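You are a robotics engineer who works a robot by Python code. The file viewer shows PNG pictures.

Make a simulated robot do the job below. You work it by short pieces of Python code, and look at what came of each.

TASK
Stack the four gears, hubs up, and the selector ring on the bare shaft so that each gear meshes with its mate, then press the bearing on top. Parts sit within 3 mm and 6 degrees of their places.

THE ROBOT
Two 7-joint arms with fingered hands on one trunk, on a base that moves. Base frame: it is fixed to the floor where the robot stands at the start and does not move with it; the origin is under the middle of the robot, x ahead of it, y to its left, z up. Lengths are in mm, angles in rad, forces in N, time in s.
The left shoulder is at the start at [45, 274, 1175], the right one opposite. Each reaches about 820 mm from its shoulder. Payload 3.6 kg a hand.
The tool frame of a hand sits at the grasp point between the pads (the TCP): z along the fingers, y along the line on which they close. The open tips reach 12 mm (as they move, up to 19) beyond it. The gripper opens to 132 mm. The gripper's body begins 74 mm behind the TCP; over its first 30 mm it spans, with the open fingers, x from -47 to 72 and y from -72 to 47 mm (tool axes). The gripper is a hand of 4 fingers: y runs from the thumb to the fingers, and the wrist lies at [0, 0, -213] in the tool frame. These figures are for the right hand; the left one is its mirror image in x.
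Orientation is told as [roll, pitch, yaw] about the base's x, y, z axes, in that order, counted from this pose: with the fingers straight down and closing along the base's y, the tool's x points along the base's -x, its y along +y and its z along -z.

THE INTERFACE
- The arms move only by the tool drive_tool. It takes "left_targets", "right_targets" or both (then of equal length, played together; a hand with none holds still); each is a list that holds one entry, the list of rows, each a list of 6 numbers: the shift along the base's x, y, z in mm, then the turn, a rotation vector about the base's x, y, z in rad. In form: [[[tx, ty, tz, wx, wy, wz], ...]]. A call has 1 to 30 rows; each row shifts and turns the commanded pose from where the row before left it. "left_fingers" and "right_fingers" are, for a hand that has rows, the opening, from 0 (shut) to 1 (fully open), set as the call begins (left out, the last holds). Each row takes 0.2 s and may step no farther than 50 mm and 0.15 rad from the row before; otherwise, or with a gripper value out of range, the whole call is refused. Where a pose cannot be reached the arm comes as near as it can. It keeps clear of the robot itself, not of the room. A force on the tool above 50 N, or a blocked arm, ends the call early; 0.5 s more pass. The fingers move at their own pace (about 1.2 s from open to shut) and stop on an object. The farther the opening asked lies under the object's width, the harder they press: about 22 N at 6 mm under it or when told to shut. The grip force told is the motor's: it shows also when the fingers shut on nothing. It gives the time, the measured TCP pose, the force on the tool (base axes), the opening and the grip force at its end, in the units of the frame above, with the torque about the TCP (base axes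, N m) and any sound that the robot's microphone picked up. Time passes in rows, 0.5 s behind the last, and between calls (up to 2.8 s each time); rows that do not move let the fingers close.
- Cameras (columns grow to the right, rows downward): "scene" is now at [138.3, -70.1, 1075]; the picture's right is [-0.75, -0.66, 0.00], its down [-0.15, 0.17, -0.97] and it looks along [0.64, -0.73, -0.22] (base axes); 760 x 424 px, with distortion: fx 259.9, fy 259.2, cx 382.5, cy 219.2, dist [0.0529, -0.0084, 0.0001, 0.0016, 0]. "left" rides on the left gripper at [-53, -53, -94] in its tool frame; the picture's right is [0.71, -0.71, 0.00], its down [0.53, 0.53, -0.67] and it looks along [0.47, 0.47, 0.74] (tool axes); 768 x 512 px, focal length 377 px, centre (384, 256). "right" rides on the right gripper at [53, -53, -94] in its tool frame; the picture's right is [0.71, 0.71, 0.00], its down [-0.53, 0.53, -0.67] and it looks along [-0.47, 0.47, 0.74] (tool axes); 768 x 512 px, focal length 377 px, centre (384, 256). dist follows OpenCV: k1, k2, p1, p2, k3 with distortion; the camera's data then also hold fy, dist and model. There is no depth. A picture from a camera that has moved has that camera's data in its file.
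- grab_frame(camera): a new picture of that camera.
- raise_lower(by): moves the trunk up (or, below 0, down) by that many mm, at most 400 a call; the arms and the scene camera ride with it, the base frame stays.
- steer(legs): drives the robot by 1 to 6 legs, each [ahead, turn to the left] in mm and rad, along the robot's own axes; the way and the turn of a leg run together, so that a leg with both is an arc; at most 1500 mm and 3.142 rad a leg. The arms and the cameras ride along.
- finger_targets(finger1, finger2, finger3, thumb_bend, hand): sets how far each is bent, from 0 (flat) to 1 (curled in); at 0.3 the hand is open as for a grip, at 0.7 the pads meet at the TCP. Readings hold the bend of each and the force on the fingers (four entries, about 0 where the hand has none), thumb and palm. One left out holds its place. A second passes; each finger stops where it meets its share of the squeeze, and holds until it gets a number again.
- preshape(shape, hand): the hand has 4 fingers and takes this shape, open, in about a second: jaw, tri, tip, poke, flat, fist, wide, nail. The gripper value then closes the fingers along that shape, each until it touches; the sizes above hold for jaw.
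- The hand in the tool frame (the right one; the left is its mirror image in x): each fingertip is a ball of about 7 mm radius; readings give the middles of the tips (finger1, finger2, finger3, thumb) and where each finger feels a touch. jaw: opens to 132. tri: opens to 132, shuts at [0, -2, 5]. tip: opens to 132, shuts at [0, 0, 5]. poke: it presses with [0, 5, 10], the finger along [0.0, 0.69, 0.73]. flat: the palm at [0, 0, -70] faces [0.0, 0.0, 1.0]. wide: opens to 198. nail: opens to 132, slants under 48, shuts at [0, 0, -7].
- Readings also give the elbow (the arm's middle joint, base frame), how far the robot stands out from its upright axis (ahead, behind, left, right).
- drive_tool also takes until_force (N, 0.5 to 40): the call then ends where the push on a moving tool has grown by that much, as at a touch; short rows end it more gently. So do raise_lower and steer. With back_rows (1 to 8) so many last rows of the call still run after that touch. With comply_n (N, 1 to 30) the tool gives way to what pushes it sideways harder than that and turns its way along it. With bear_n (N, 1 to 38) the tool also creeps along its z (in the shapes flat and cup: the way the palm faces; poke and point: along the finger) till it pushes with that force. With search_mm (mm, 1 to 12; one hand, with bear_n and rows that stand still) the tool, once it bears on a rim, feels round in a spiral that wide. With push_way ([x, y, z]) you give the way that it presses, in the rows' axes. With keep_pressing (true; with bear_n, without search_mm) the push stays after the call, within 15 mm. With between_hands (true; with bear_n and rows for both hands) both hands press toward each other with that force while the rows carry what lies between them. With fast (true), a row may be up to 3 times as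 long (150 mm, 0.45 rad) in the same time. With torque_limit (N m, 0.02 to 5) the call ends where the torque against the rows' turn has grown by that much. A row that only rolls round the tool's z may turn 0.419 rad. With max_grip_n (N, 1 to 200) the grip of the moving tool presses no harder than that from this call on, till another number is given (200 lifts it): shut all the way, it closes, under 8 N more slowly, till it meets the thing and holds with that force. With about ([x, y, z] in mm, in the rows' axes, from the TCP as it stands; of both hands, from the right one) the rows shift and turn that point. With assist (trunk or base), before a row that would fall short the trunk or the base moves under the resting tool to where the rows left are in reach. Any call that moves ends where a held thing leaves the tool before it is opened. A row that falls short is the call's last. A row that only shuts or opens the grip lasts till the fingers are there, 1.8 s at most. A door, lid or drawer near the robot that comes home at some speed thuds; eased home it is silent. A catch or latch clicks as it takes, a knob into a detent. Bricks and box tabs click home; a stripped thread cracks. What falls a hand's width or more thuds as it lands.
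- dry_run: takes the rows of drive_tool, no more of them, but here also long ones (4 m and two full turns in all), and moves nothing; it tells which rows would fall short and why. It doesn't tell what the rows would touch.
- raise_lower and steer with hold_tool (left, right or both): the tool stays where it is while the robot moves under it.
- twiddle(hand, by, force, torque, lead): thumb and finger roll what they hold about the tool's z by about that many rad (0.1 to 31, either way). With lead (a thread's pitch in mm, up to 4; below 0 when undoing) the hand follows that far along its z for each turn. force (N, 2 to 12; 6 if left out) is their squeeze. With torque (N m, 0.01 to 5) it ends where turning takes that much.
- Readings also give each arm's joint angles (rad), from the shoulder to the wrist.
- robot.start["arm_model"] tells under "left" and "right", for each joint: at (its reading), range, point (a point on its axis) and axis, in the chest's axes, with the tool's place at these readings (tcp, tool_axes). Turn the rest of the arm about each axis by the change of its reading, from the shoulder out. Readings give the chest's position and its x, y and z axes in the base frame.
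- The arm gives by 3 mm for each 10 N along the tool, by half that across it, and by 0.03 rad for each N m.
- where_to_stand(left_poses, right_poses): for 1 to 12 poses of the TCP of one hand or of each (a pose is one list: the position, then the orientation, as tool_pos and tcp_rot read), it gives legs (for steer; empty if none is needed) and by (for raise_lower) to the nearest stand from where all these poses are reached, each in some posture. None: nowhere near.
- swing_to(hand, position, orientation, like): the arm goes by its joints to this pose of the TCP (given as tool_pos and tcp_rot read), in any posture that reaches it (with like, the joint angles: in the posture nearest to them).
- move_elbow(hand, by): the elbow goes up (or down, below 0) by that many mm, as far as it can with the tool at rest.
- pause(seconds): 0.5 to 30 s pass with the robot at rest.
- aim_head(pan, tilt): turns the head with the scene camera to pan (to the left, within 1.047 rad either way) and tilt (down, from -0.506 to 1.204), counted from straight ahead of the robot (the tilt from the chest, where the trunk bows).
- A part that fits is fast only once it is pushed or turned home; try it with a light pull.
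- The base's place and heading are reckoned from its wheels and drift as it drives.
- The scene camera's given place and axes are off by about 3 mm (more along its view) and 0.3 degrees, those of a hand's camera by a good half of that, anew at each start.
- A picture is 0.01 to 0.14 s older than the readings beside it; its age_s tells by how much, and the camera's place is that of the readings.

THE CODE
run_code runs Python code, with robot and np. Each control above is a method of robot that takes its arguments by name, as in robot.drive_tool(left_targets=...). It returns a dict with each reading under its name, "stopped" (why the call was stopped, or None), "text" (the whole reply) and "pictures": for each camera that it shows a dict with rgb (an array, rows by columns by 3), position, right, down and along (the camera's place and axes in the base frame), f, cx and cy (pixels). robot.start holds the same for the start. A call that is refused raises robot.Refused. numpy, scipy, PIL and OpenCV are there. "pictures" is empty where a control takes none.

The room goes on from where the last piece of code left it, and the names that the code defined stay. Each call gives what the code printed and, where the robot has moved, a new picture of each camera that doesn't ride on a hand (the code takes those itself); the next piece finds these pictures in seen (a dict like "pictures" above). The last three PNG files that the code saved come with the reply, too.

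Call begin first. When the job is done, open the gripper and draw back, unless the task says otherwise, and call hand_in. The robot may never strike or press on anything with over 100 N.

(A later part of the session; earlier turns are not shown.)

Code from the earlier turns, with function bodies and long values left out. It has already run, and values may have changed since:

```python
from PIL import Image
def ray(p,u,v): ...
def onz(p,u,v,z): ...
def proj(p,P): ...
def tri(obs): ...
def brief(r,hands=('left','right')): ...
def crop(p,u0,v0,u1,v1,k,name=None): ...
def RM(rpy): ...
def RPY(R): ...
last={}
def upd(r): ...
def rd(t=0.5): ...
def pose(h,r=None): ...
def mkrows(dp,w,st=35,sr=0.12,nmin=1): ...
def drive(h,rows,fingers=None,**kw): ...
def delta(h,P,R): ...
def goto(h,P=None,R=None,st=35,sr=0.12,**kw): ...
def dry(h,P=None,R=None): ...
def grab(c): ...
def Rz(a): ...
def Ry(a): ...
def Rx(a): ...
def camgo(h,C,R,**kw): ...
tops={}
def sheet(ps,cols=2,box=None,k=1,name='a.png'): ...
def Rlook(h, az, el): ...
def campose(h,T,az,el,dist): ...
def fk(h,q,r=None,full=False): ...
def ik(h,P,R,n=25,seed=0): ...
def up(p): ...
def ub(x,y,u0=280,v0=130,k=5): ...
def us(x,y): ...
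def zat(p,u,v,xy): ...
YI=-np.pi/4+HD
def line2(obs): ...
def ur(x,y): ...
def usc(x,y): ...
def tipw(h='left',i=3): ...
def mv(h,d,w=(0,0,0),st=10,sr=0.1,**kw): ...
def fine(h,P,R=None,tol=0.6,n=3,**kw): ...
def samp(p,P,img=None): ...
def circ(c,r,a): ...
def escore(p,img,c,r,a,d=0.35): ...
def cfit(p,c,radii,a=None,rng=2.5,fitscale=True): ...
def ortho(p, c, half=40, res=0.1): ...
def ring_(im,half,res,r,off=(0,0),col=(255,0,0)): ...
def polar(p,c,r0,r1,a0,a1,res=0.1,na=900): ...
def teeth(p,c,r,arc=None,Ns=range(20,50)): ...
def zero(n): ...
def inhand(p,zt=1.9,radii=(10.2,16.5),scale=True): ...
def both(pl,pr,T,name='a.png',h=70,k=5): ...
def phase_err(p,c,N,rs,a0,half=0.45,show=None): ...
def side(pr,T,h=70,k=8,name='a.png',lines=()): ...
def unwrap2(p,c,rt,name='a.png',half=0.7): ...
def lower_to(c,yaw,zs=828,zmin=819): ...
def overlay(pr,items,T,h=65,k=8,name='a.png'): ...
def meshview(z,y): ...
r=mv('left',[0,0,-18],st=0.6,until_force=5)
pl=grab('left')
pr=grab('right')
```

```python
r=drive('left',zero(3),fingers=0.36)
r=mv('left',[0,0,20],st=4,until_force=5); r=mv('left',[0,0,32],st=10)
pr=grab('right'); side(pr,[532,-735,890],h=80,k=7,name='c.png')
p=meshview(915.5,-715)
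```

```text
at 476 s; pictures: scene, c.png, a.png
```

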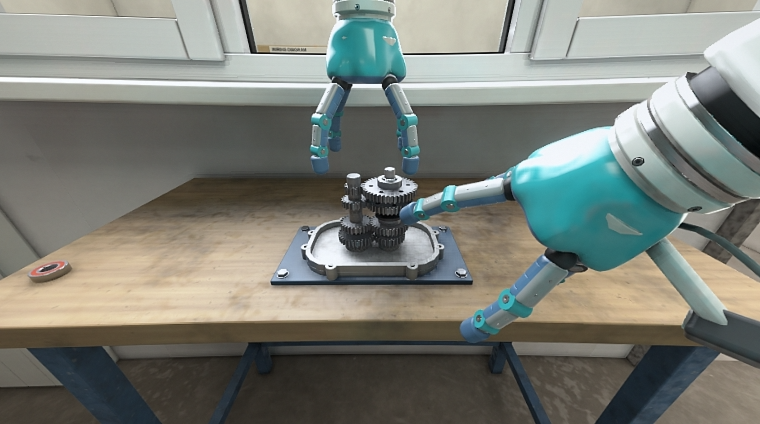

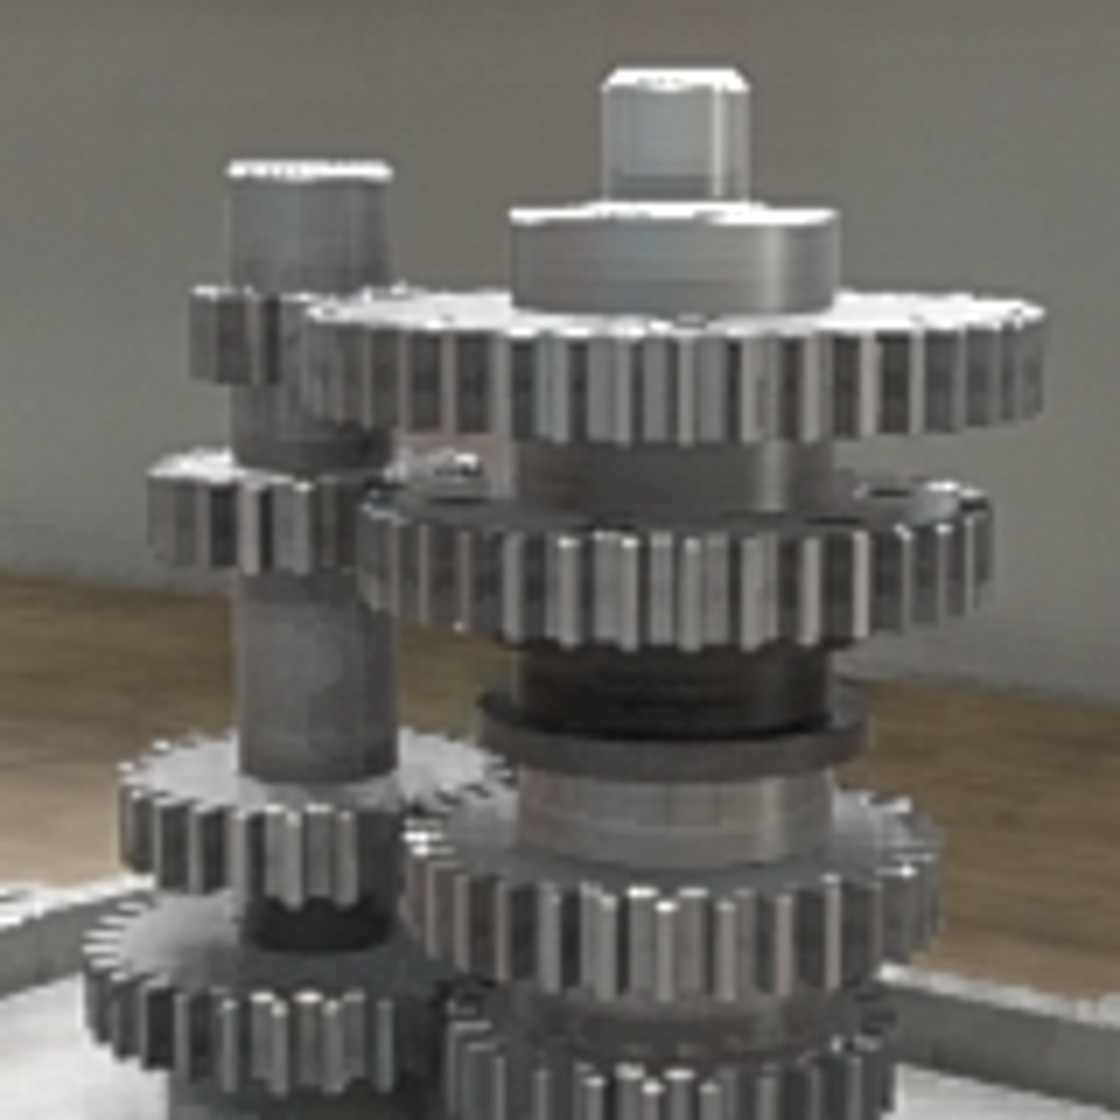

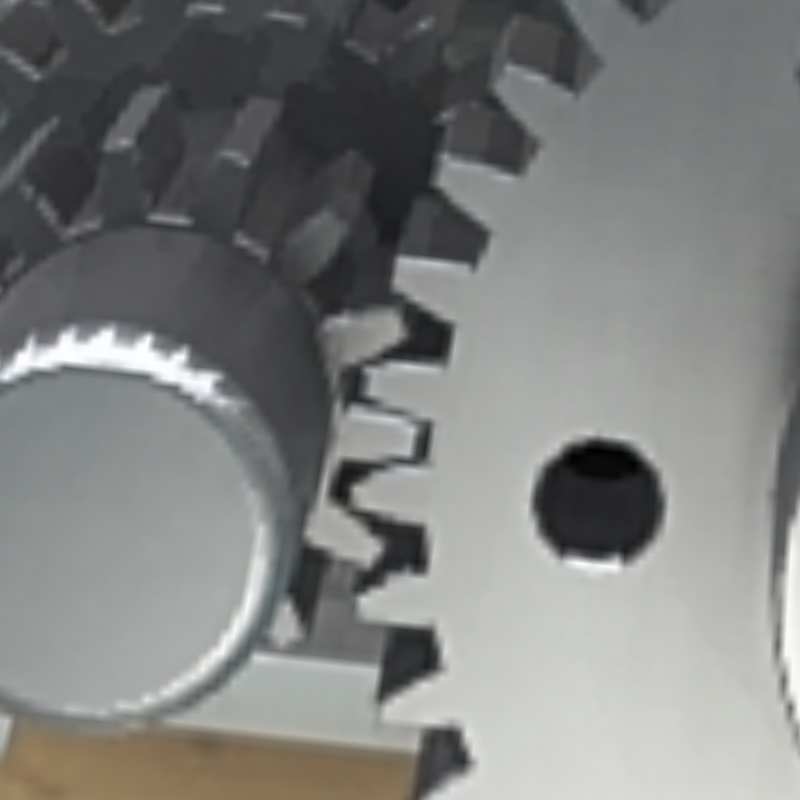

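```python
goto('left',[520,-720,985],None); goto('left',[540,-520,975],RM([0,0,YI]),st=30)
B=np.array([540.5,-294,811])
goto('left',[B[0],B[1],900],RM([0,0,YI]),st=30)
fine('left',[B[0],B[1],845],RM([0,0,YI]),st=15,fingers=0.6,tol=0.9); rd(); pl=grab('left')
x,sc=cfit(pl,B,[7.5,10.8,14.3]); print(x,sc); brief(last,['left'])
x2,sc=cfit(tops['d'],B,[7.5,10.8,14.3]); print(x2,sc)
im=ortho(pl,[x[0],x[1],811],23,.05)
for r_ in (7.5,17.5): ring_(im,23,.05,r_,col=(0,255,0))
Image.fromarray(im).save('a.png'); crop(pl,244,80,524,280,4,'b.png');
```

```text
[ 540.878 -291.264    0.969] 16.70688152965705
t=484.8 stopped=None 
 left pos [540.5, -294.3, 844.5] rot [0.005, 0.0, -0.89] F [-0.3, -0.5, 0.4] T [-0.05, 0.01, 0.02] open 78.8 grip 0.1
[ 540.487 -290.847    0.957] 19.07302720697636
at 485 s; pictures: scene, a.png, b.png
```

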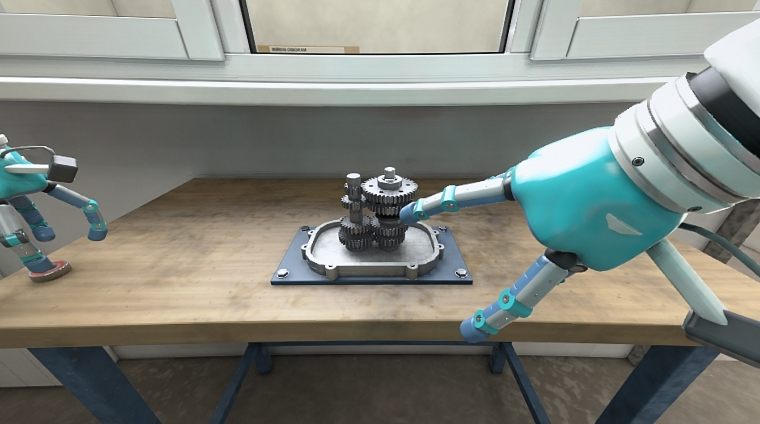

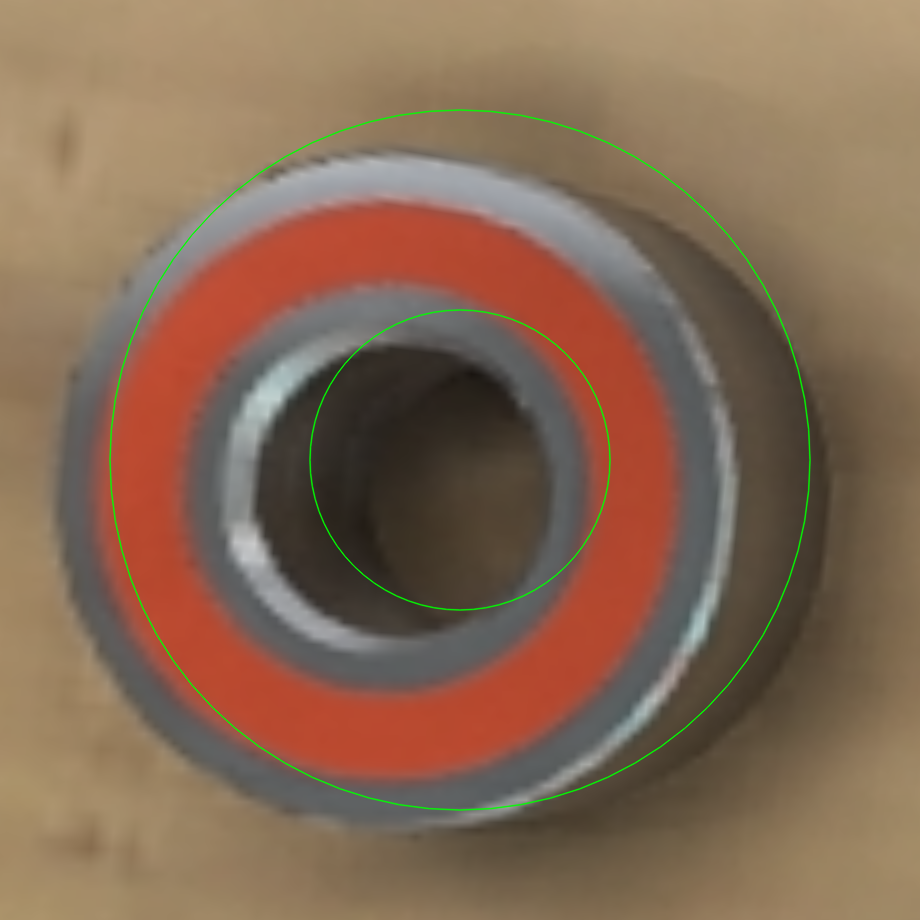

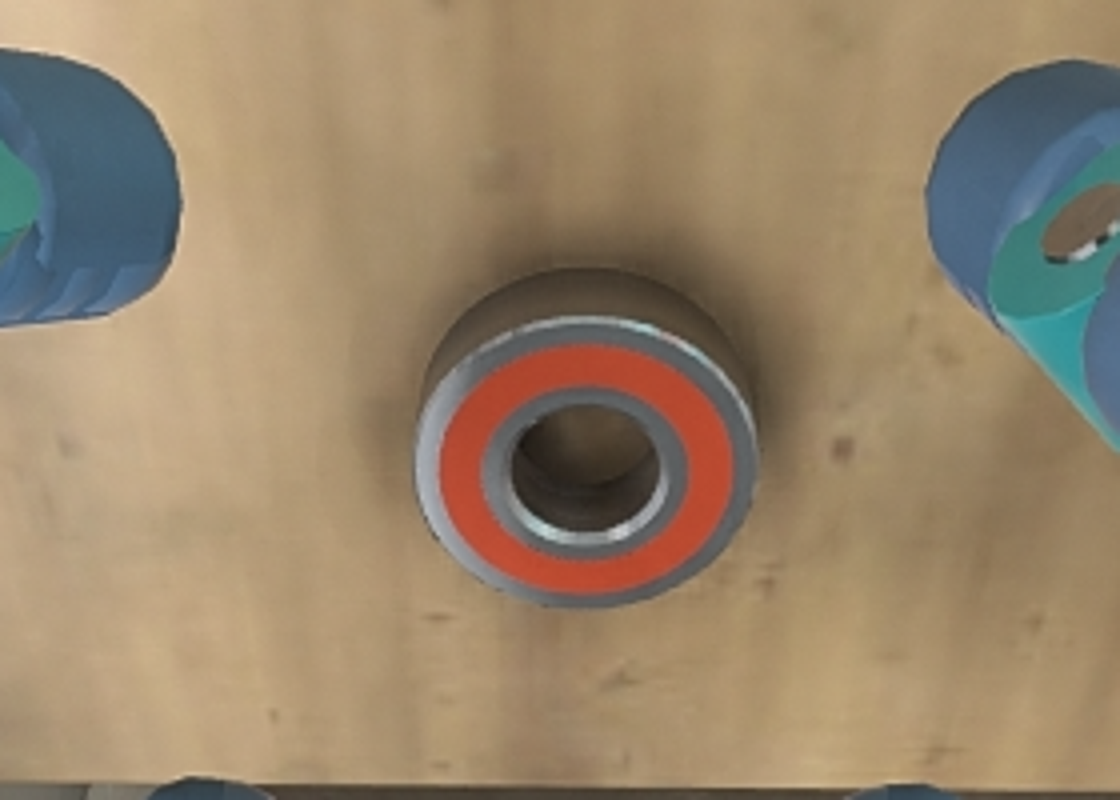

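```python
x,sc=cfit(pl,[539.5,-287.7,811],[10.2,14.6]); print(x,sc)
x2,sc=cfit(tops['d'],[539.5,-289,811],[10.2,14.6]); print(x2,sc)
print(tri([(pl,*proj(pl,[x[0],x[1],811])[0]),(tops['d'],*proj(tops['d'],[x2[0],x2[1],811])[0])]))
B=np.array([x[0],x[1]-0.5,811])
r=drive('left',zero(2),fingers=0.37)
r=lower_to(B,YI,zs=819,zmin=809)
pl=grab('left'); crop(pl,244,110,524,310,4,'a.png'); print(inhand(pl,zt=1.5,radii=[10.2,14.6]))
```

```text
[ 539.383 -287.645    0.995] 15.108196282912548
[ 537.861 -288.373    0.994] 17.883196868209872
(array([ 538.551, -288.539,  812.123]), [0.8, 0.8])
[538.1, -287.8, 818.1] [0.002, -0.005, -0.887]
STOP stopped in row 13 (left hand): the force on the tool changed by as much as was asked; the commanded pose now lies on the row's line, as far along as the tool got
t=493.7 stopped=stopped in row 13 (left hand): the force on the tool changed by as much as was asked; the commanded pose now lies on the row's line, as far along as the tool got 
 left pos [539.5, -288.9, 811.5] rot [0.004, -0.006, -0.887] F [0.2, -0.4, 2.0] T [0.05, -0.03, -0.02] open 49.3 grip 0.0
[0.4, 1.4, 0.5, 0.1, 0.1, 0.1] [[-30.3, 0.4, 5.2], [0.1, 30.5, 5.6], [31.3, -0.5, 4.9], [-0.2, -31.2, 4.6]] [[-31.0, -2.2, 13.1], [1.3, 30.5, 13.5], [31.0, -1.7, 13.0], None]
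(array([ 538.894, -285.63 ,  806.678]), array([2.946, 1.576, 4.811]), np.float64(0.9664501973107713))
at 494 s; pictures: scene, a.png
```

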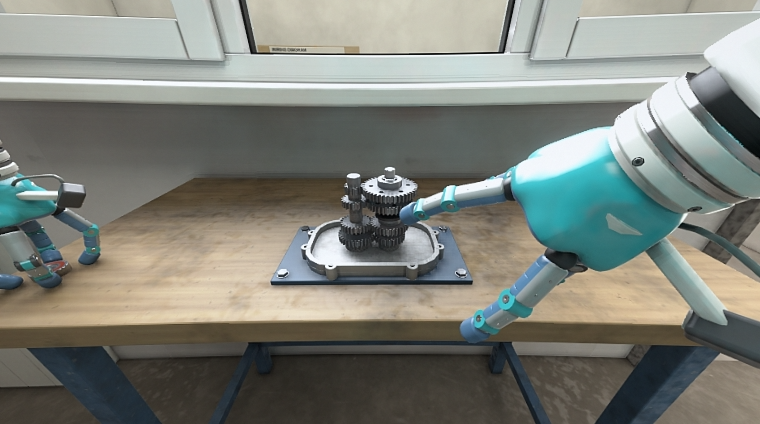

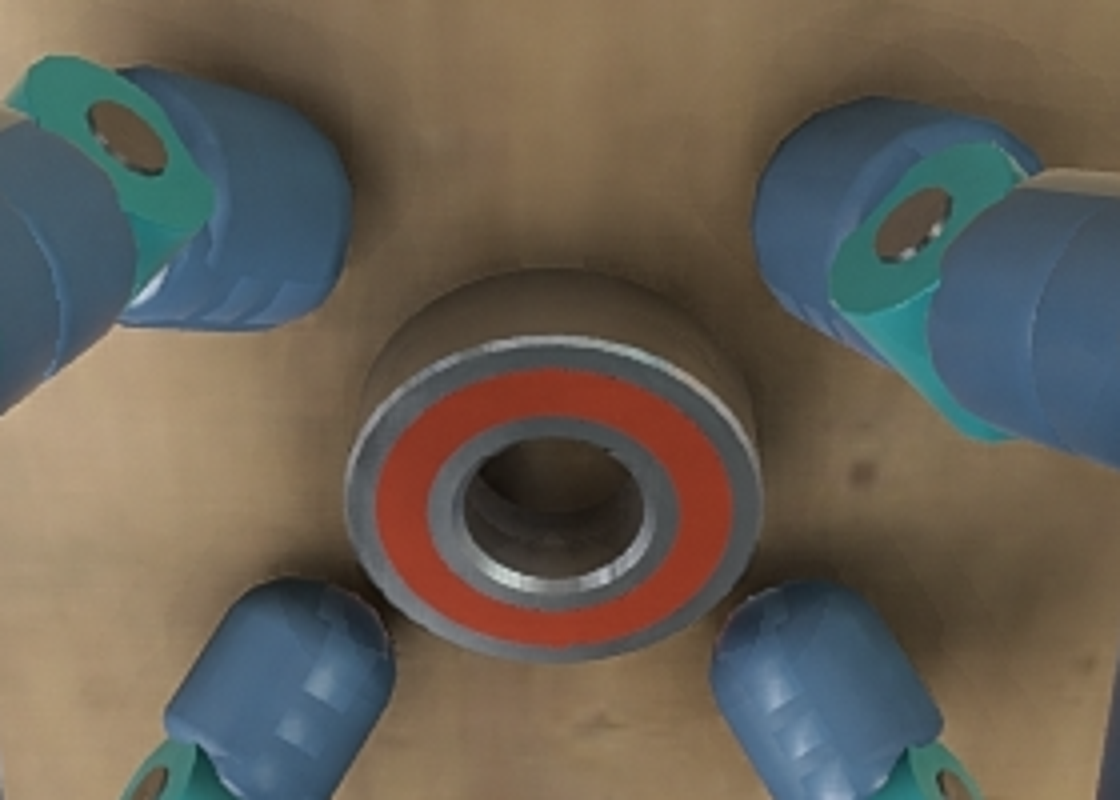

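```python
r=drive('left',[[0,0.3,0.4,0,0,0]]*2+zero(1)); brief(r,['left'])
r=drive('left',zero(9),fingers=0.0,max_grip_n=18); brief(r,['left']); print(r['left_finger forces'],r['left_fingertips'],r.get('left_touch'))
r=mv('left',[0,0,12],st=2); rd(2); brief(last,['left']); print(last['left_mean force'],last['left_finger forces'],last['left_fingertips'],last.get('left_touch'))
pl=grab('left'); crop(pl,244,110,524,310,4,'a.png'); print(inhand(pl,zt=2.5,radii=[10.2,14.6],scale=False))
```

```text
t=494.3 stopped=None 
 left pos [538.3, -287.5, 813.4] rot [0.002, -0.005, -0.887] F [0.4, 0.7, 0.3] T [0.0, -0.02, 0.0] open 49.4 grip 0.0
t=496.9 stopped=None 
 left pos [538.5, -287.5, 813.3] rot [0.002, -0.005, -0.887] F [-1.1, 1.0, -0.1] T [0.0, 0.01, 0.02] open 30.0 grip 18.0
[14.5, 16.5, 14.5, 0.1, 16.6, 0.0] [[-19.4, -0.3, 3.6], [0.2, 21.9, 5.0], [21.0, -0.4, 3.9], [-0.9, -19.5, 4.8]] [[-17.8, 0.3, 3.7], [0.2, 17.8, 5.3], [16.8, 0.4, 3.9], [0.3, -16.2, 4.7]]
t=500.4 stopped=None 
 left pos [538.3, -286.4, 825.0] rot [0.002, -0.005, -0.887] F [-0.1, 0.6, 0.4] T [0.02, -0.01, -0.01] open 30.6 grip 18.6
[-0.08, 0.12, -0.68] [15.0, 17.4, 14.4, 0.0, 18.5, 0.0] [[-19.4, -0.3, 3.6], [0.2, 21.9, 5.0], [21.0, -0.4, 3.9], [-0.1, -20.2, 3.5]] [[-17.1, 0.1, 3.7], [0.3, 17.9, 4.5], [18.2, -0.3, 4.1], [-0.1, -16.3, 3.4]]
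(array([ 539.881, -286.375,  822.5  ]), array([-0.967,  1.237,  2.507]), np.float64(1.0013983502528752))
at 500 s; pictures: scene, a.png
```

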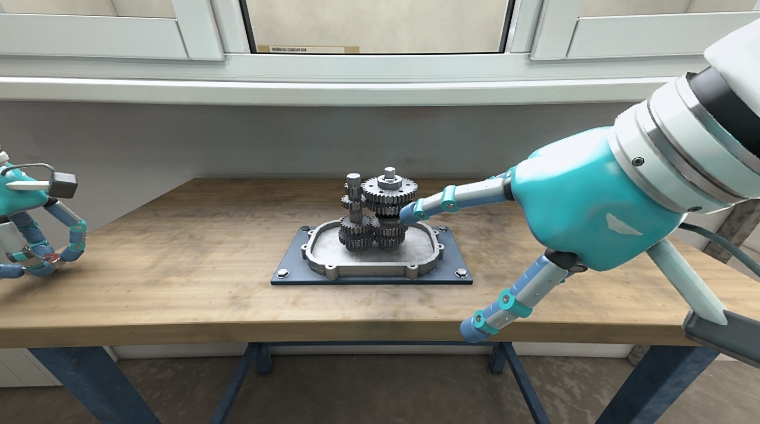

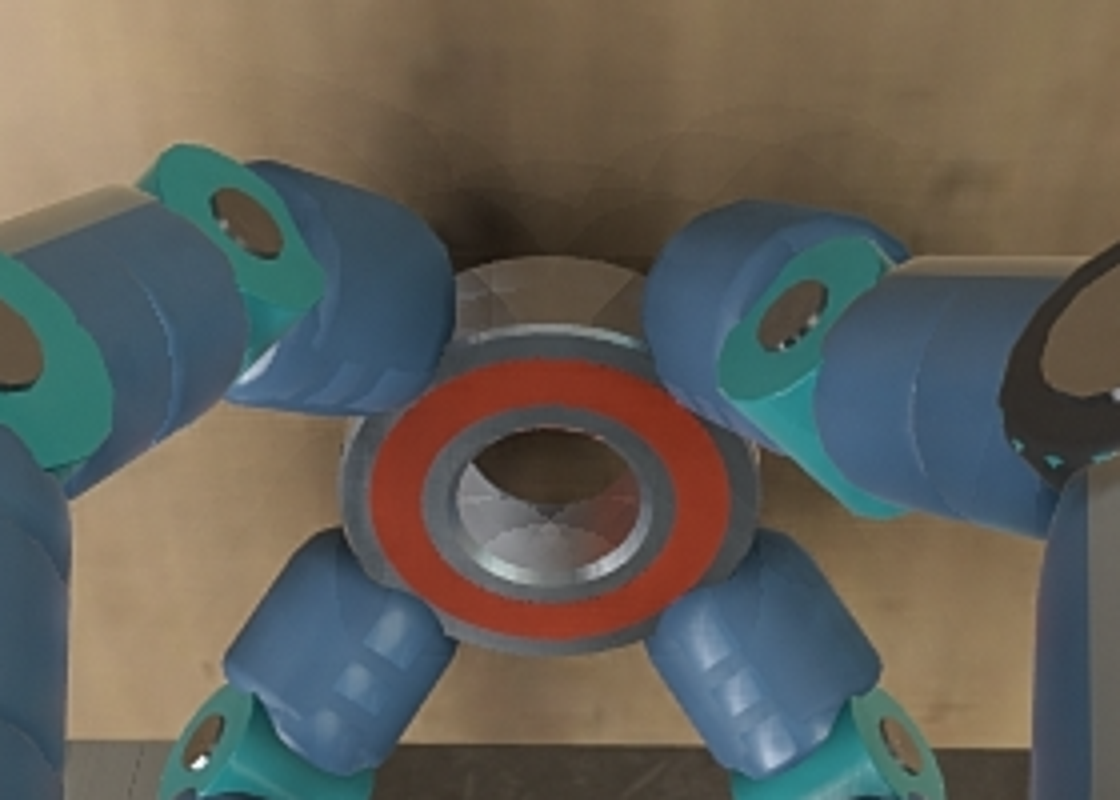

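```python
goto('left',[540,-420,980],None,st=20)
goto('left',[531.3,-751.3,980],RM([0,0,YI]),st=20)
r=fine('left',[531.3,-751.3,957],RM([0,0,YI]),st=4,tol=0.8); brief(last,['left']); print(last['left_finger forces'],last['left_fingertips'])
pl=grab('left'); pr=grab('right'); both(pl,pr,[532,-751,940],h=50)
```

```text
t=511.4 stopped=None 
 left pos [530.1, -752.9, 958.0] rot [-0.003, 0.0, -0.896] F [-0.3, -0.6, 0.1] T [0.02, 0.03, -0.02] open 30.1 grip 18.2
[15.9, 17.7, 15.3, 0.0, 17.1, 0.0] [[-19.5, 0.5, 4.6], [-0.5, 21.3, 5.1], [22.2, -0.3, 3.9], [0.5, -19.7, 5.3]]
at 511 s; pictures: scene, a.png
```

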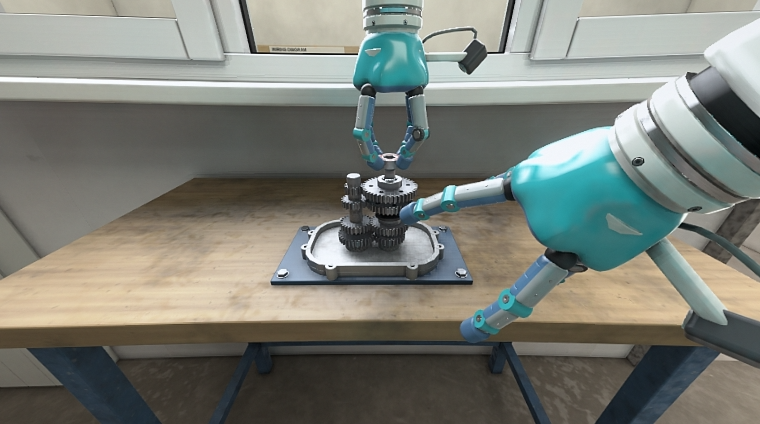

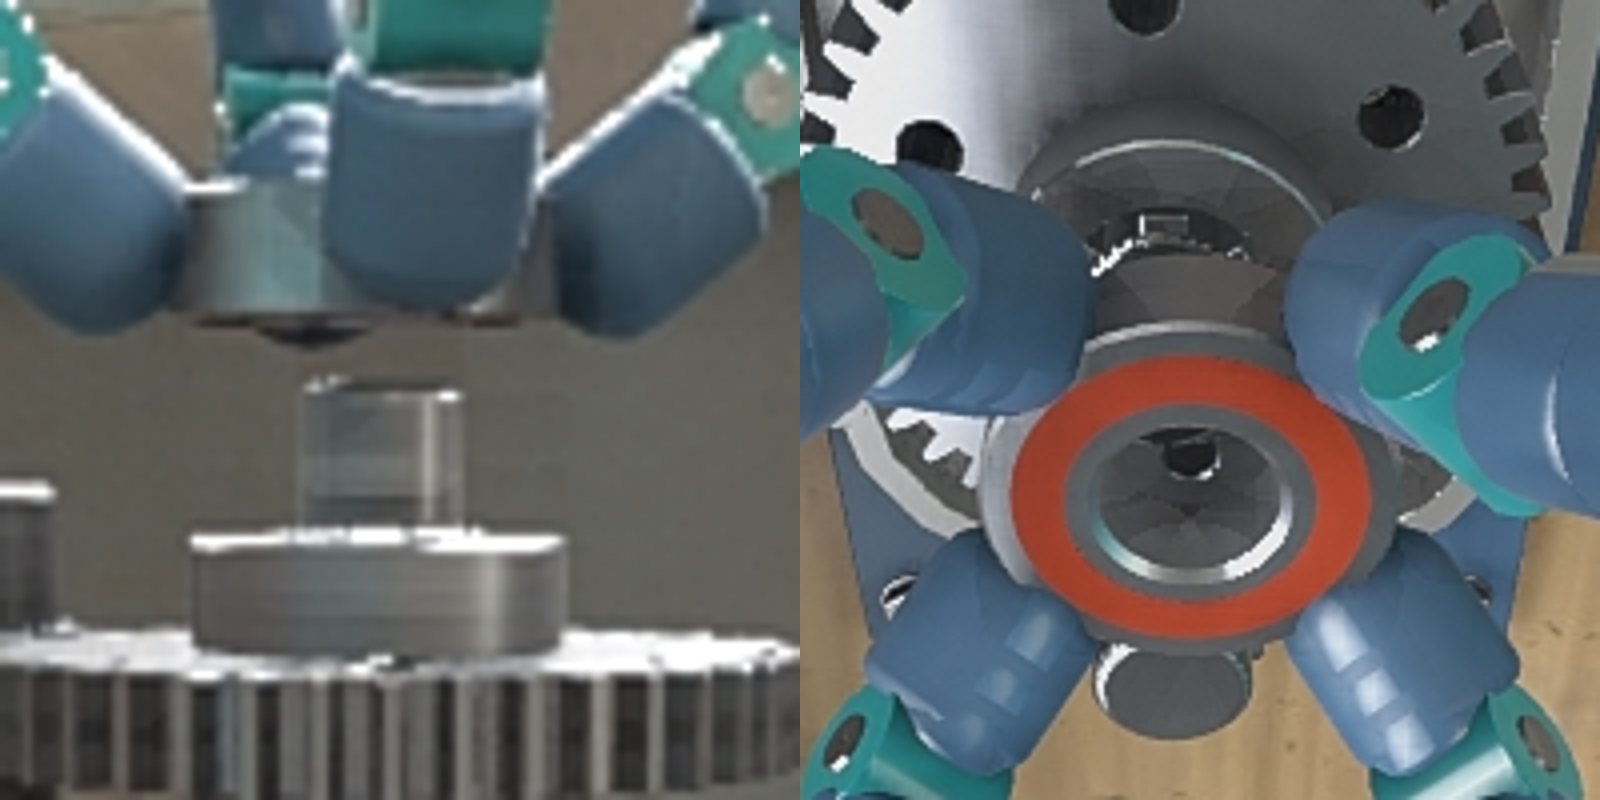

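```python
r=drive('left',[[0.6,-0.35,-1,0,0,0]]*3+zero(2)); brief(r,['left'])
pl=grab('left'); pr=grab('right'); both(pl,pr,[532,-751,940],h=50)
```

```text
t=512.9 stopped=None 
 left pos [533.1, -751.8, 954.2] rot [-0.001, 0.001, -0.898] F [-0.3, 1.5, 0.4] T [-0.01, 0.03, 0.02] open 30.2 grip 18.1
at 513 s; pictures: scene, a.png
```

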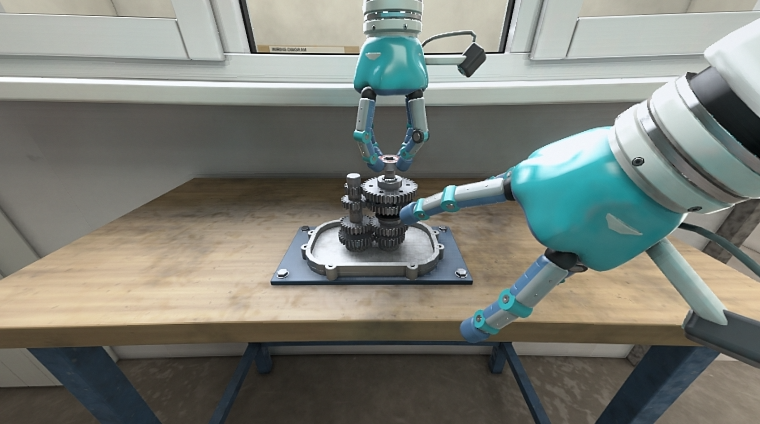

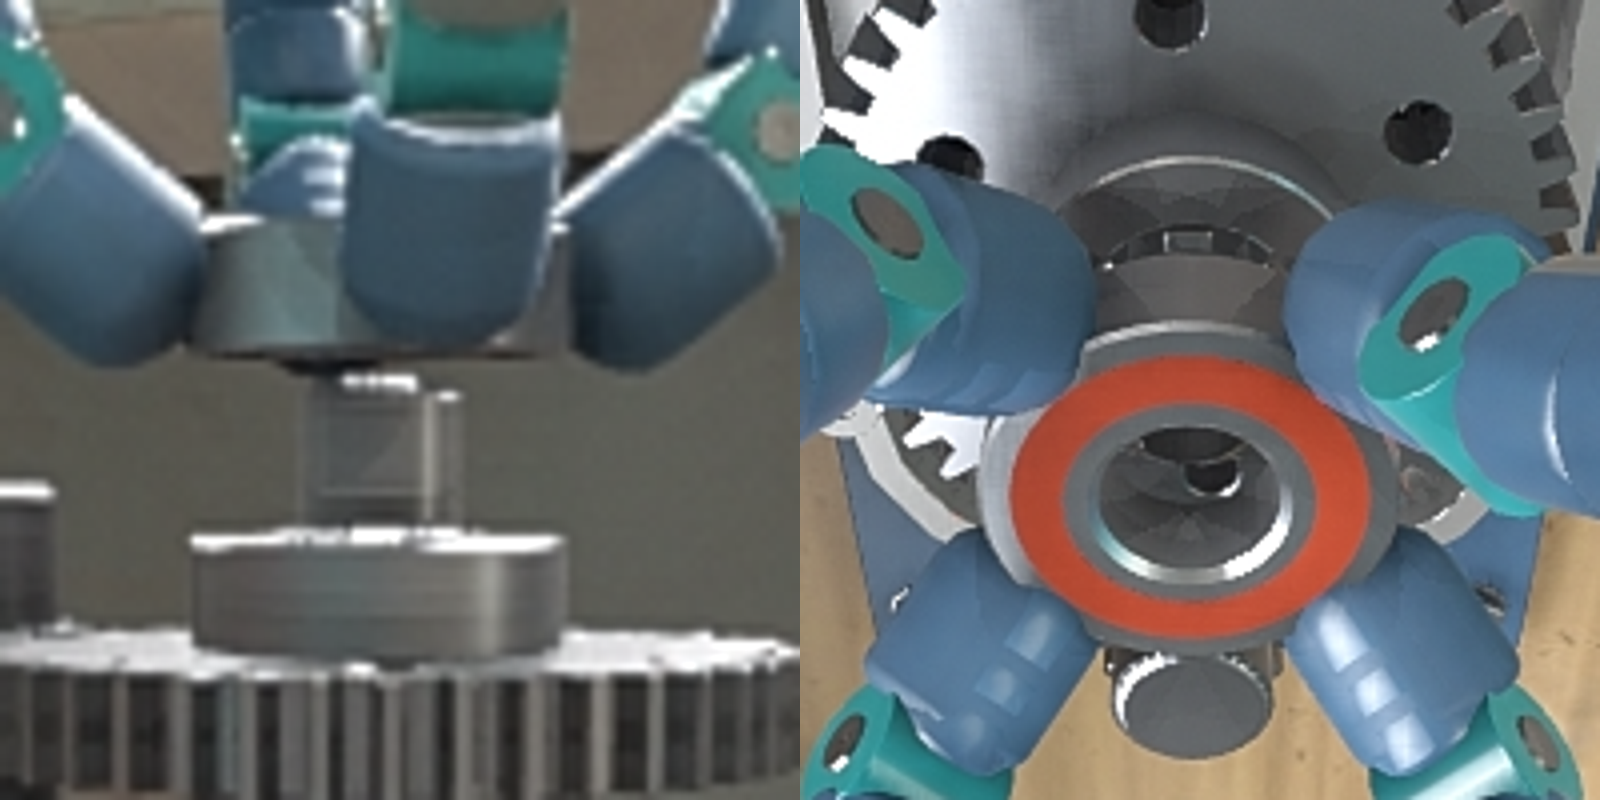

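```python
r=mv('left',[0.1,-0.2,-16],st=0.55,until_force=7); brief(r,['left']); print(r['left_finger forces'],r['left_fingertips'])
pl=grab('left'); pr=grab('right'); both(pl,pr,[532,-751,940],h=50)
```

```text
t=519.4 stopped=None 
 left pos [533.0, -751.2, 940.1] rot [-0.001, 0.0, -0.895] F [0.2, -0.4, -0.5] T [-0.02, 0.04, 0.0] open 30.2 grip 18.3
[15.1, 17.9, 15.1, 0.1, 17.7, 0.0] [[-19.5, 0.5, 4.6], [-0.5, 21.3, 5.1], [22.2, -0.3, 3.9], [0.5, -19.7, 5.3]]
at 519 s; pictures: scene, a.png
```

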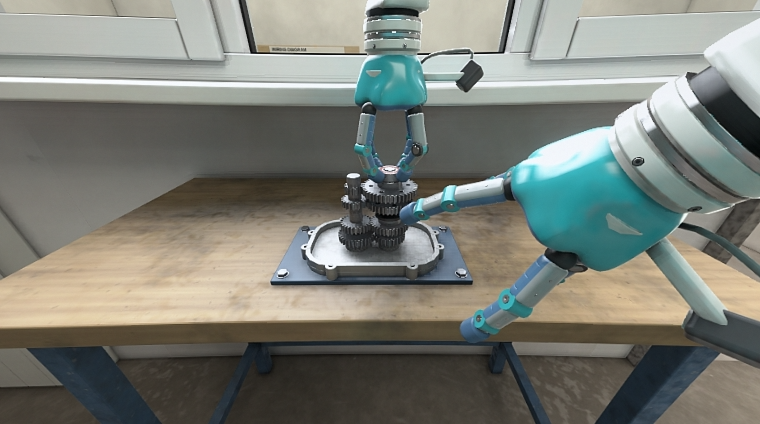

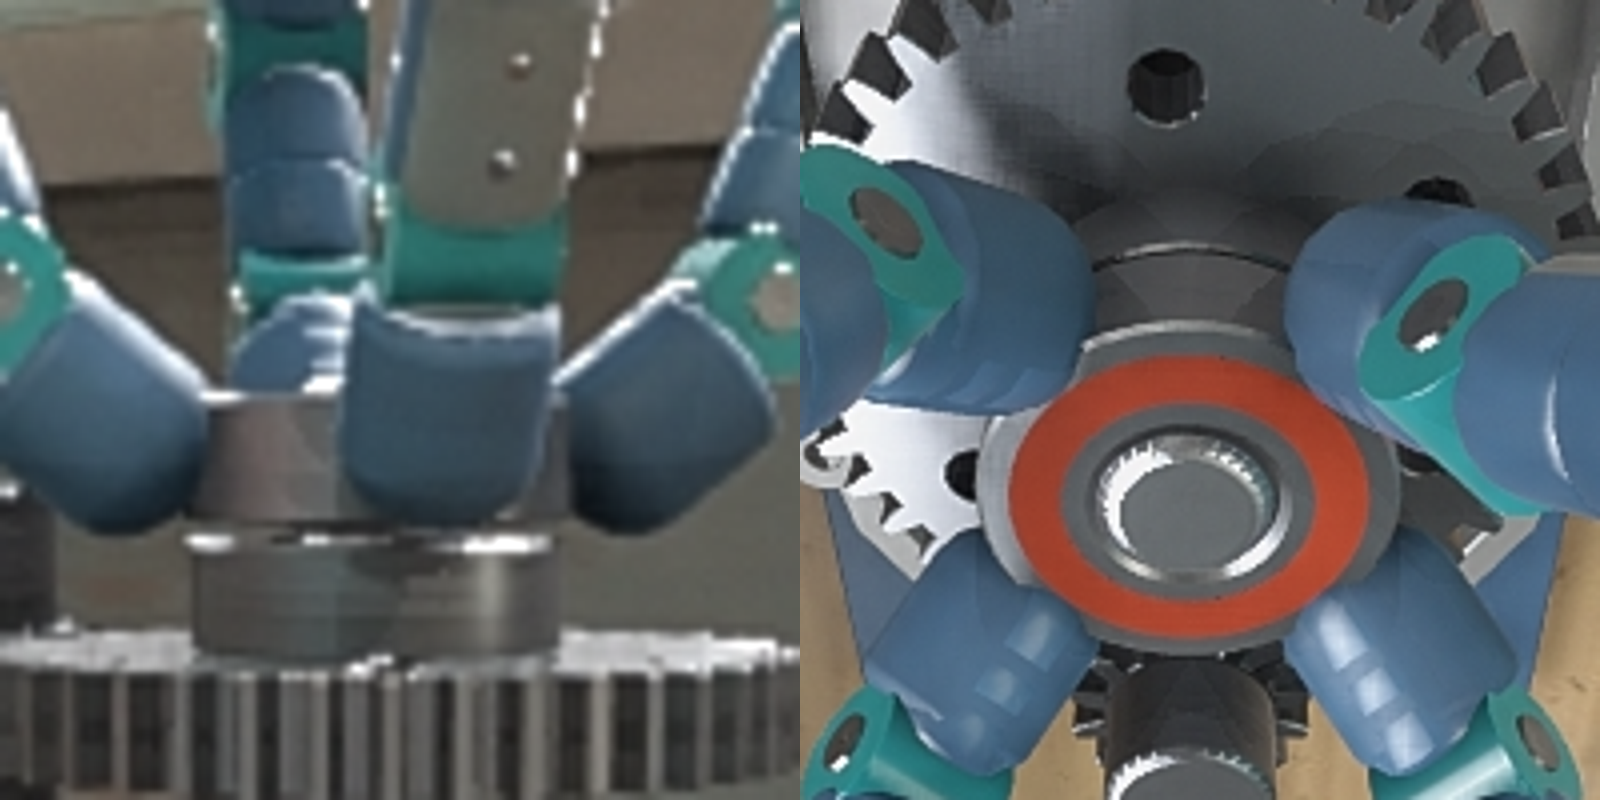

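```python
r=mv('left',[0,0,-8],st=0.35,until_force=14); print(r['text'][:900])
pl=grab('left'); pr=grab('right'); both(pl,pr,[532,-751,940],h=50)
```

```text
time_s: 524.5
left_tool_pos: [532.5, -750.8, 938.0]
left_tcp_rot: [-0.001, -0.003, -0.896]
left_wrist_force: [0.7, -0.2, 11.7]
left_ft_torque: [0.01, -0.03, 0.02]
left_opening: 30.6
left_grasp_force: 17.6
left_shape: jaw
left_bend: [0.62, 0.62, 0.62, 0.61]
left_finger forces: [16.6, 18.7, 16.4, 0.0, 19.0, 0.0]
left_fingertips: [[-19.5, 0.5, 4.6], [0.3, 21.6, 4.7], [22.2, -0.3, 3.9], [0.0, -20.6, 4.0]]
left_touch: [[-16.9, -0.7, 3.4], [-0.1, 17.5, 3.5], [17.1, -0.3, 3.9], [-0.4, -16.3, 4.3]]
left_joint angles: [1.564, 0.265, -1.251, 1.101, -1.621, 1.566, -1.229]
left_elbow: [408.7, -487.4, 1153.5]
right_tool_pos: [387.2, -817.5, 907.5]
right_tcp_rot: [0.529, -0.463, -0.422]
right_wrist_force: [0.0, 0.3, -0.8]
right_ft_torque: [-0.01, -0.02, -0.01]
right_opening: 131.9
right_grasp_force: 0.1
right_shape: jaw
right_bend: [0.3, 0.3, 0.3, 0.3]
right_finger forces: [0.0, 0.0, 0.1, 0.1, 0.0, 0.
at 525 s; pictures: scene, a.png
```

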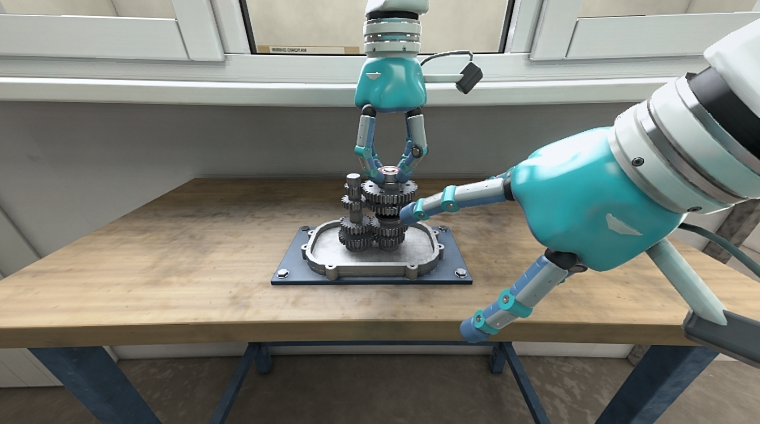

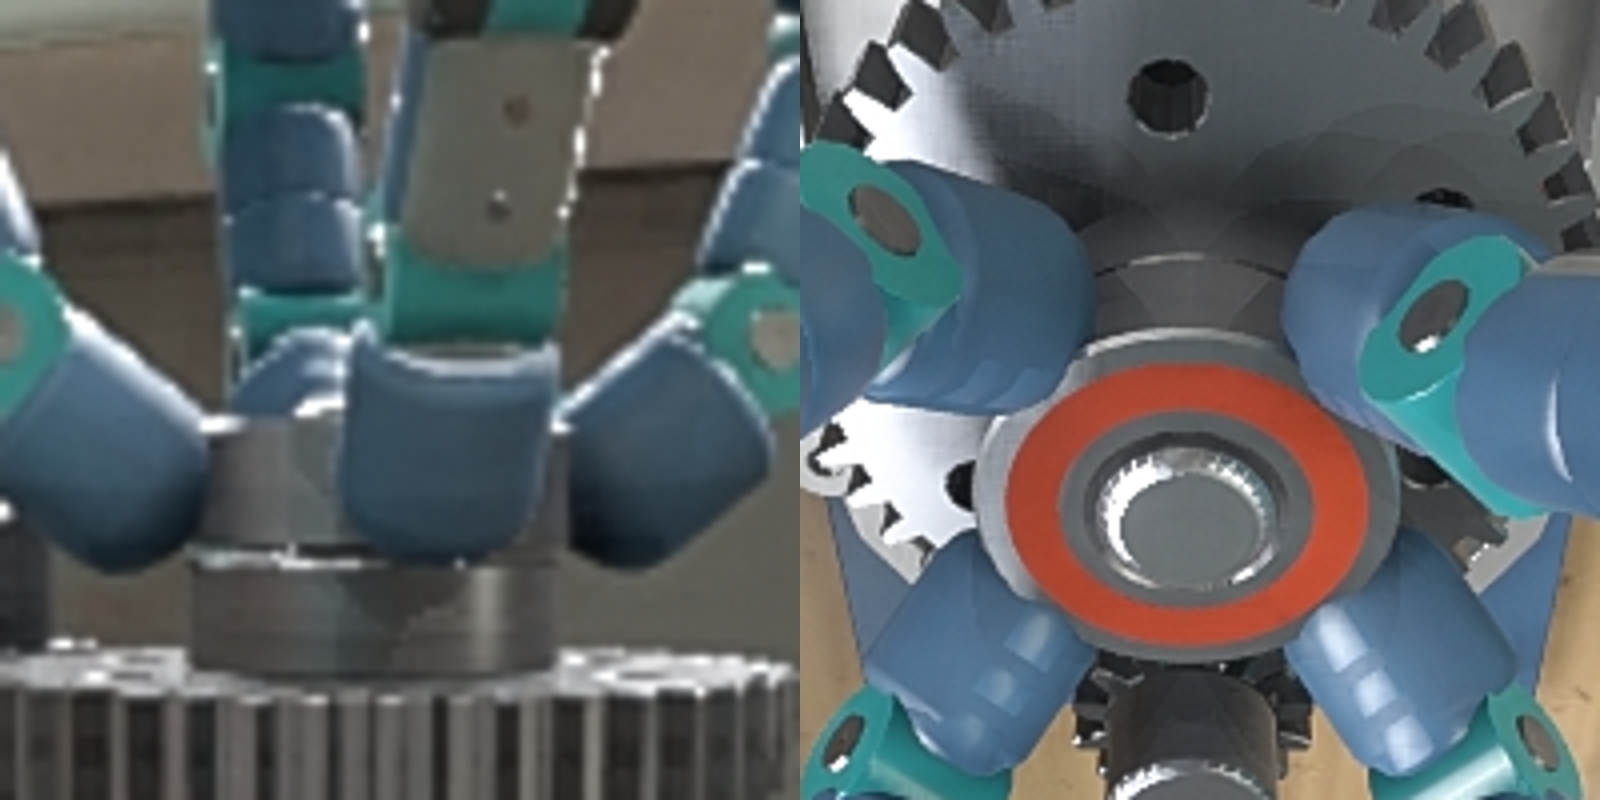

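```python
print([l for l in r['text'].split('\n')[34:]])
r=drive('left',[[0,0,1.3,0,0,0]]*3+zero(1)); brief(r,['left'])
r=drive('left',zero(3),fingers=0.34); brief(r,['left'])
r=mv('left',[0,0,20],st=4); 
prS=grab('right'); side(prS,[532,-751,932],h=35,k=14,name='c.png')
r=drive('left',zero(4),fingers=0.085); brief(r,['left']); print(r['left_fingertips'])
r=mv('left',[0,0,-12],st=0.6,until_force=3); brief(r,['left']); print(r['left_finger forces'],r['left_fingertips'],r.get('left_touch'))
pl=grab('left'); pr=grab('right'); both(pl,pr,[532,-751,940],h=50)
```

```text
[]
t=525.8 stopped=None 
 left pos [531.4, -751.9, 938.6] rot [-0.001, -0.001, -0.896] F [1.5, 0.2, 4.3] T [0.02, 0.0, -0.01] open 30.5 grip 18.3
t=528.2 stopped=None 
 left pos [531.8, -751.5, 937.6] rot [-0.002, 0.0, -0.897] F [-0.1, -0.1, 0.8] T [-0.02, 0.02, 0.02] open 46.4 grip 0.1
t=531.5 stopped=None 
 left pos [532.1, -750.4, 957.1] rot [-0.002, 0.0, -0.897] F [0.0, -0.4, -0.5] T [-0.01, 0.03, -0.01] open 11.8 grip 0.0
[[-11.2, -0.2, 5.1], [0.1, 11.9, 4.9], [12.2, 0.1, 4.5], [-0.1, -11.6, 5.4]]
STOP stopped in row 14 (left hand): the force on the tool changed by as much as was asked; the commanded pose now lies on the row's line, as far along as the tool got
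t=534.9 stopped=stopped in row 14 (left hand): the force on the tool changed by as much as was asked; the commanded pose now lies on the row's line, as far along as the tool got 
 left pos [533.0, -751.1, 950.5] rot [-0.001, 0.0, -0.897] F [0.7, 0.7, 3.7] T [0.01, 0.0, 0.04] open 12.3 grip 0.0
[0.0, 3.5, 0.0, 0.0, 0.1, 0.0] [[-11.2, -0.2, 5.1], [0.1, 11.9, 4.9], [12.2, 0.1, 4.5], [-0.4, -12.8, 4.7]] [None, [0.1, 10.5, 13.5], None, None]
at 535 s; pictures: scene, c.png, a.png
```

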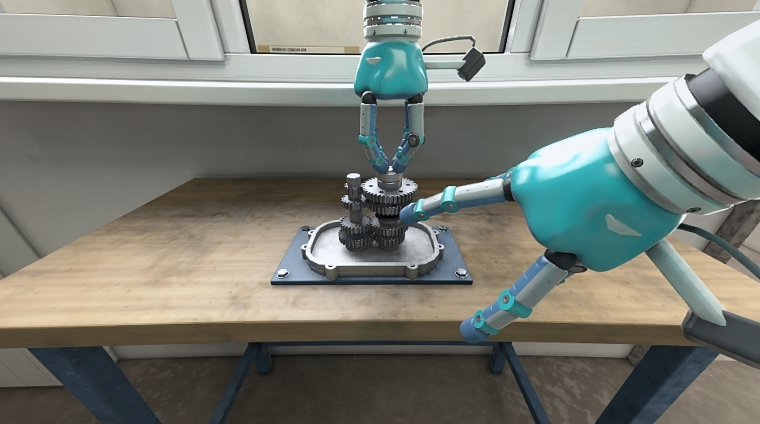

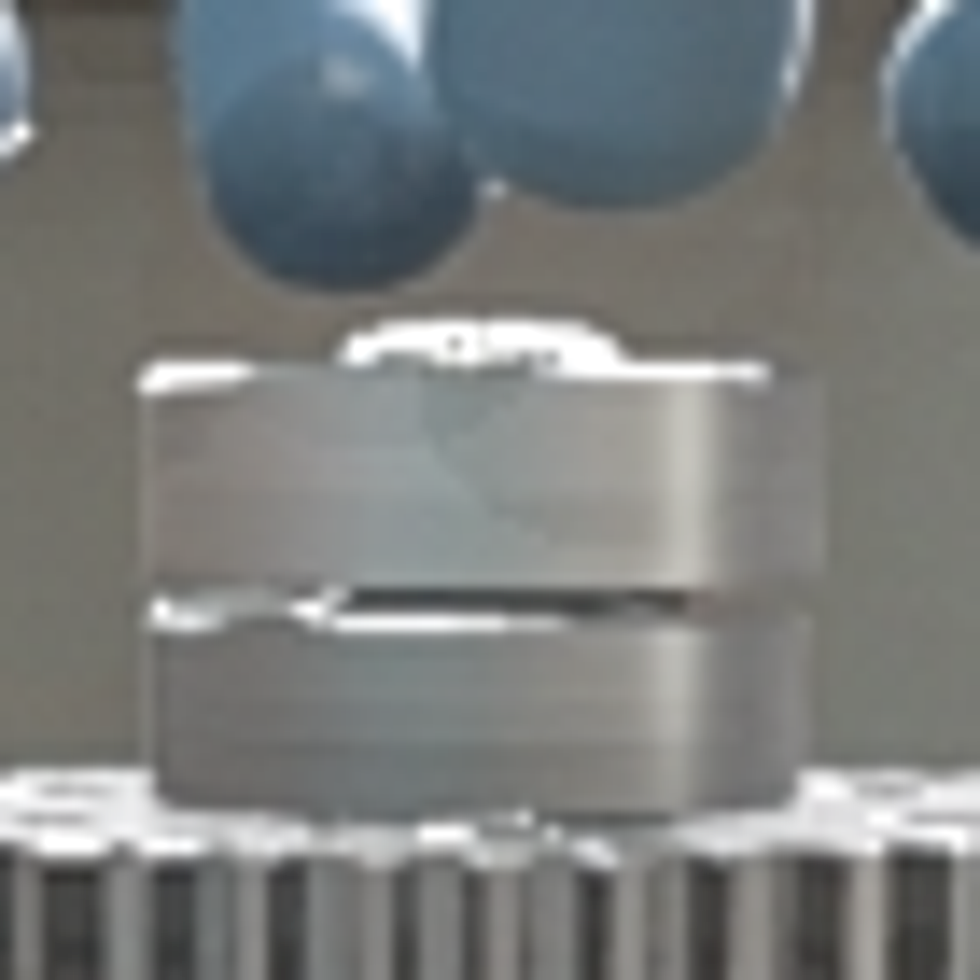

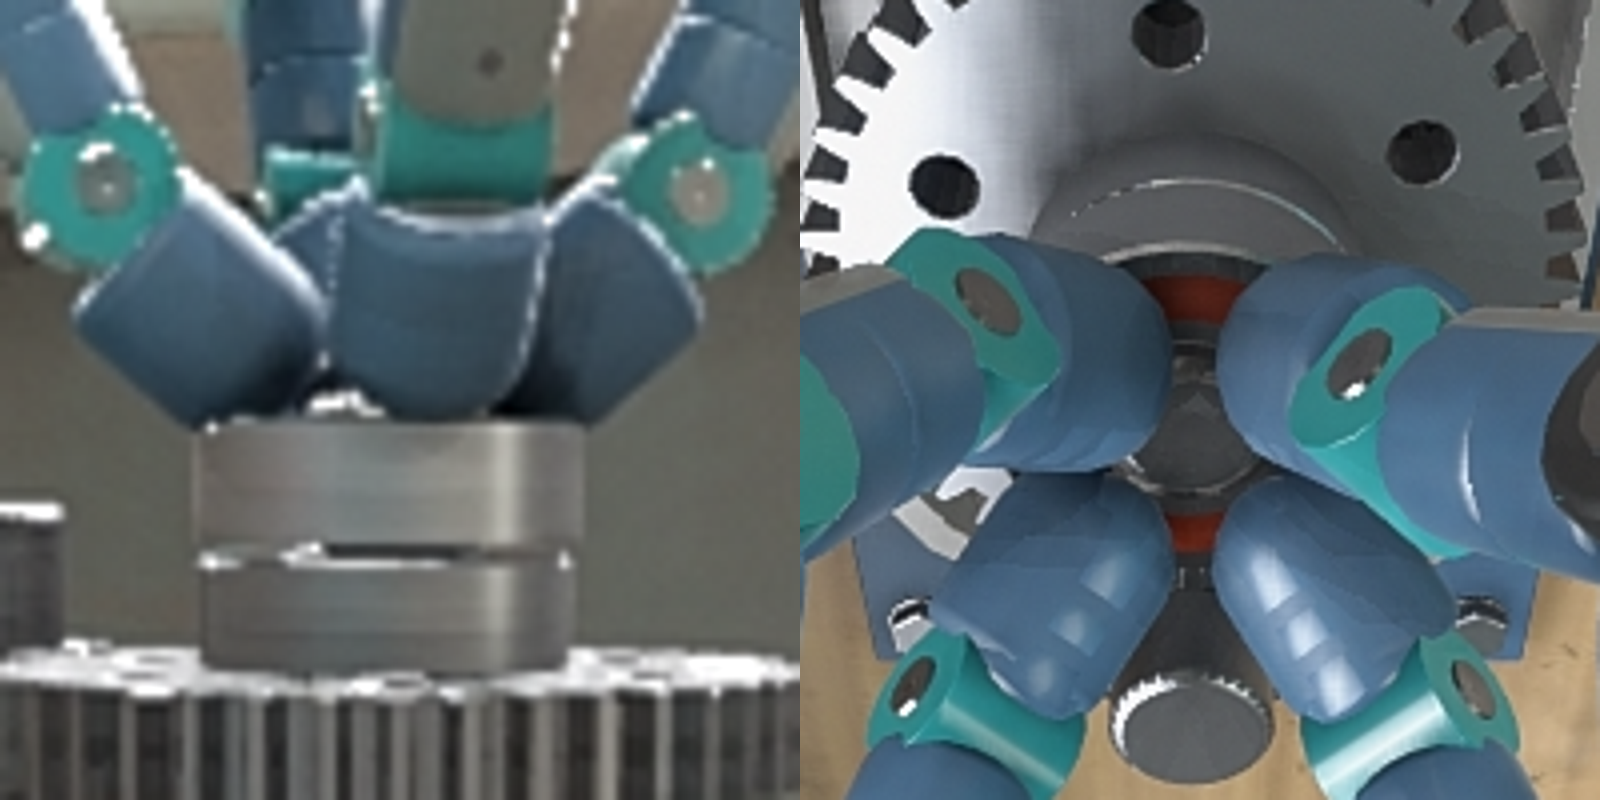

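```python
for F in (18,32):
    r=drive('left',zero(12),bear_n=F); brief(r,['left']); print(r['left_finger forces'],r['left_fingertips'],r.get('left_touch'))
    print([ (k,v) for k,v in r.items() if k not in last.keys() or ('sound' in k or 'heard' in k)], r['text'].split('\n')[-3:])
pl=grab('left'); pr=grab('right'); both(pl,pr,[532,-751,940],h=50)
```

```text
t=537.8 stopped=None 
 left pos [532.0, -752.5, 949.4] rot [0.001, -0.001, -0.888] F [1.8, 1.9, 20.9] T [0.0, -0.01, 0.0] open 10.3 grip 0.1
[4.7, 4.8, 4.6, 0.0, 6.8, 0.0] [[-11.5, -0.1, 4.6], [0.2, 11.2, 3.8], [9.5, 0.1, 4.3], [-0.8, -9.7, 3.4]] [[-10.2, 0.4, 11.8], [-0.4, 9.0, 12.6], [8.4, 1.0, 11.8], [0.3, -11.7, 12.0]]
[] ['chest position: [35.1, -686.3, 1147.7]', 'chest axes: [[0.994, -0.106, -0.028], [0.106, 0.9944, -0.0002], [0.0278, -0.0028, 0.9996]]', 'head pan, tilt: [-0.002, 0.501]']
t=540.6 stopped=None 
 left pos [532.3, -750.9, 951.1] rot [0.003, -0.007, -0.887] F [1.4, 0.6, 31.4] T [0.06, -0.02, -0.01] open 10.1 grip 0.0
[6.7, 10.0, 7.3, 0.0, 7.8, 0.0] [[-11.8, -0.4, 4.7], [-0.2, 12.0, 5.4], [12.1, -0.1, 5.6], [-0.3, -13.5, 5.2]] [[-11.0, -0.6, 13.5], [0.8, 11.6, 12.9], [10.8, -0.1, 13.3], [1.0, -12.9, 12.7]]
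[] ['chest position: [34.0, -686.5, 1148.5]', 'chest axes: [[0.994, -0.106, -0.0271], [0.106, 0.9944, -0.0002], [0.027, -0.0027, 0.9996]]', 'head pan, tilt: [-0.002, 0.501]']
at 541 s; pictures: scene, a.png
```

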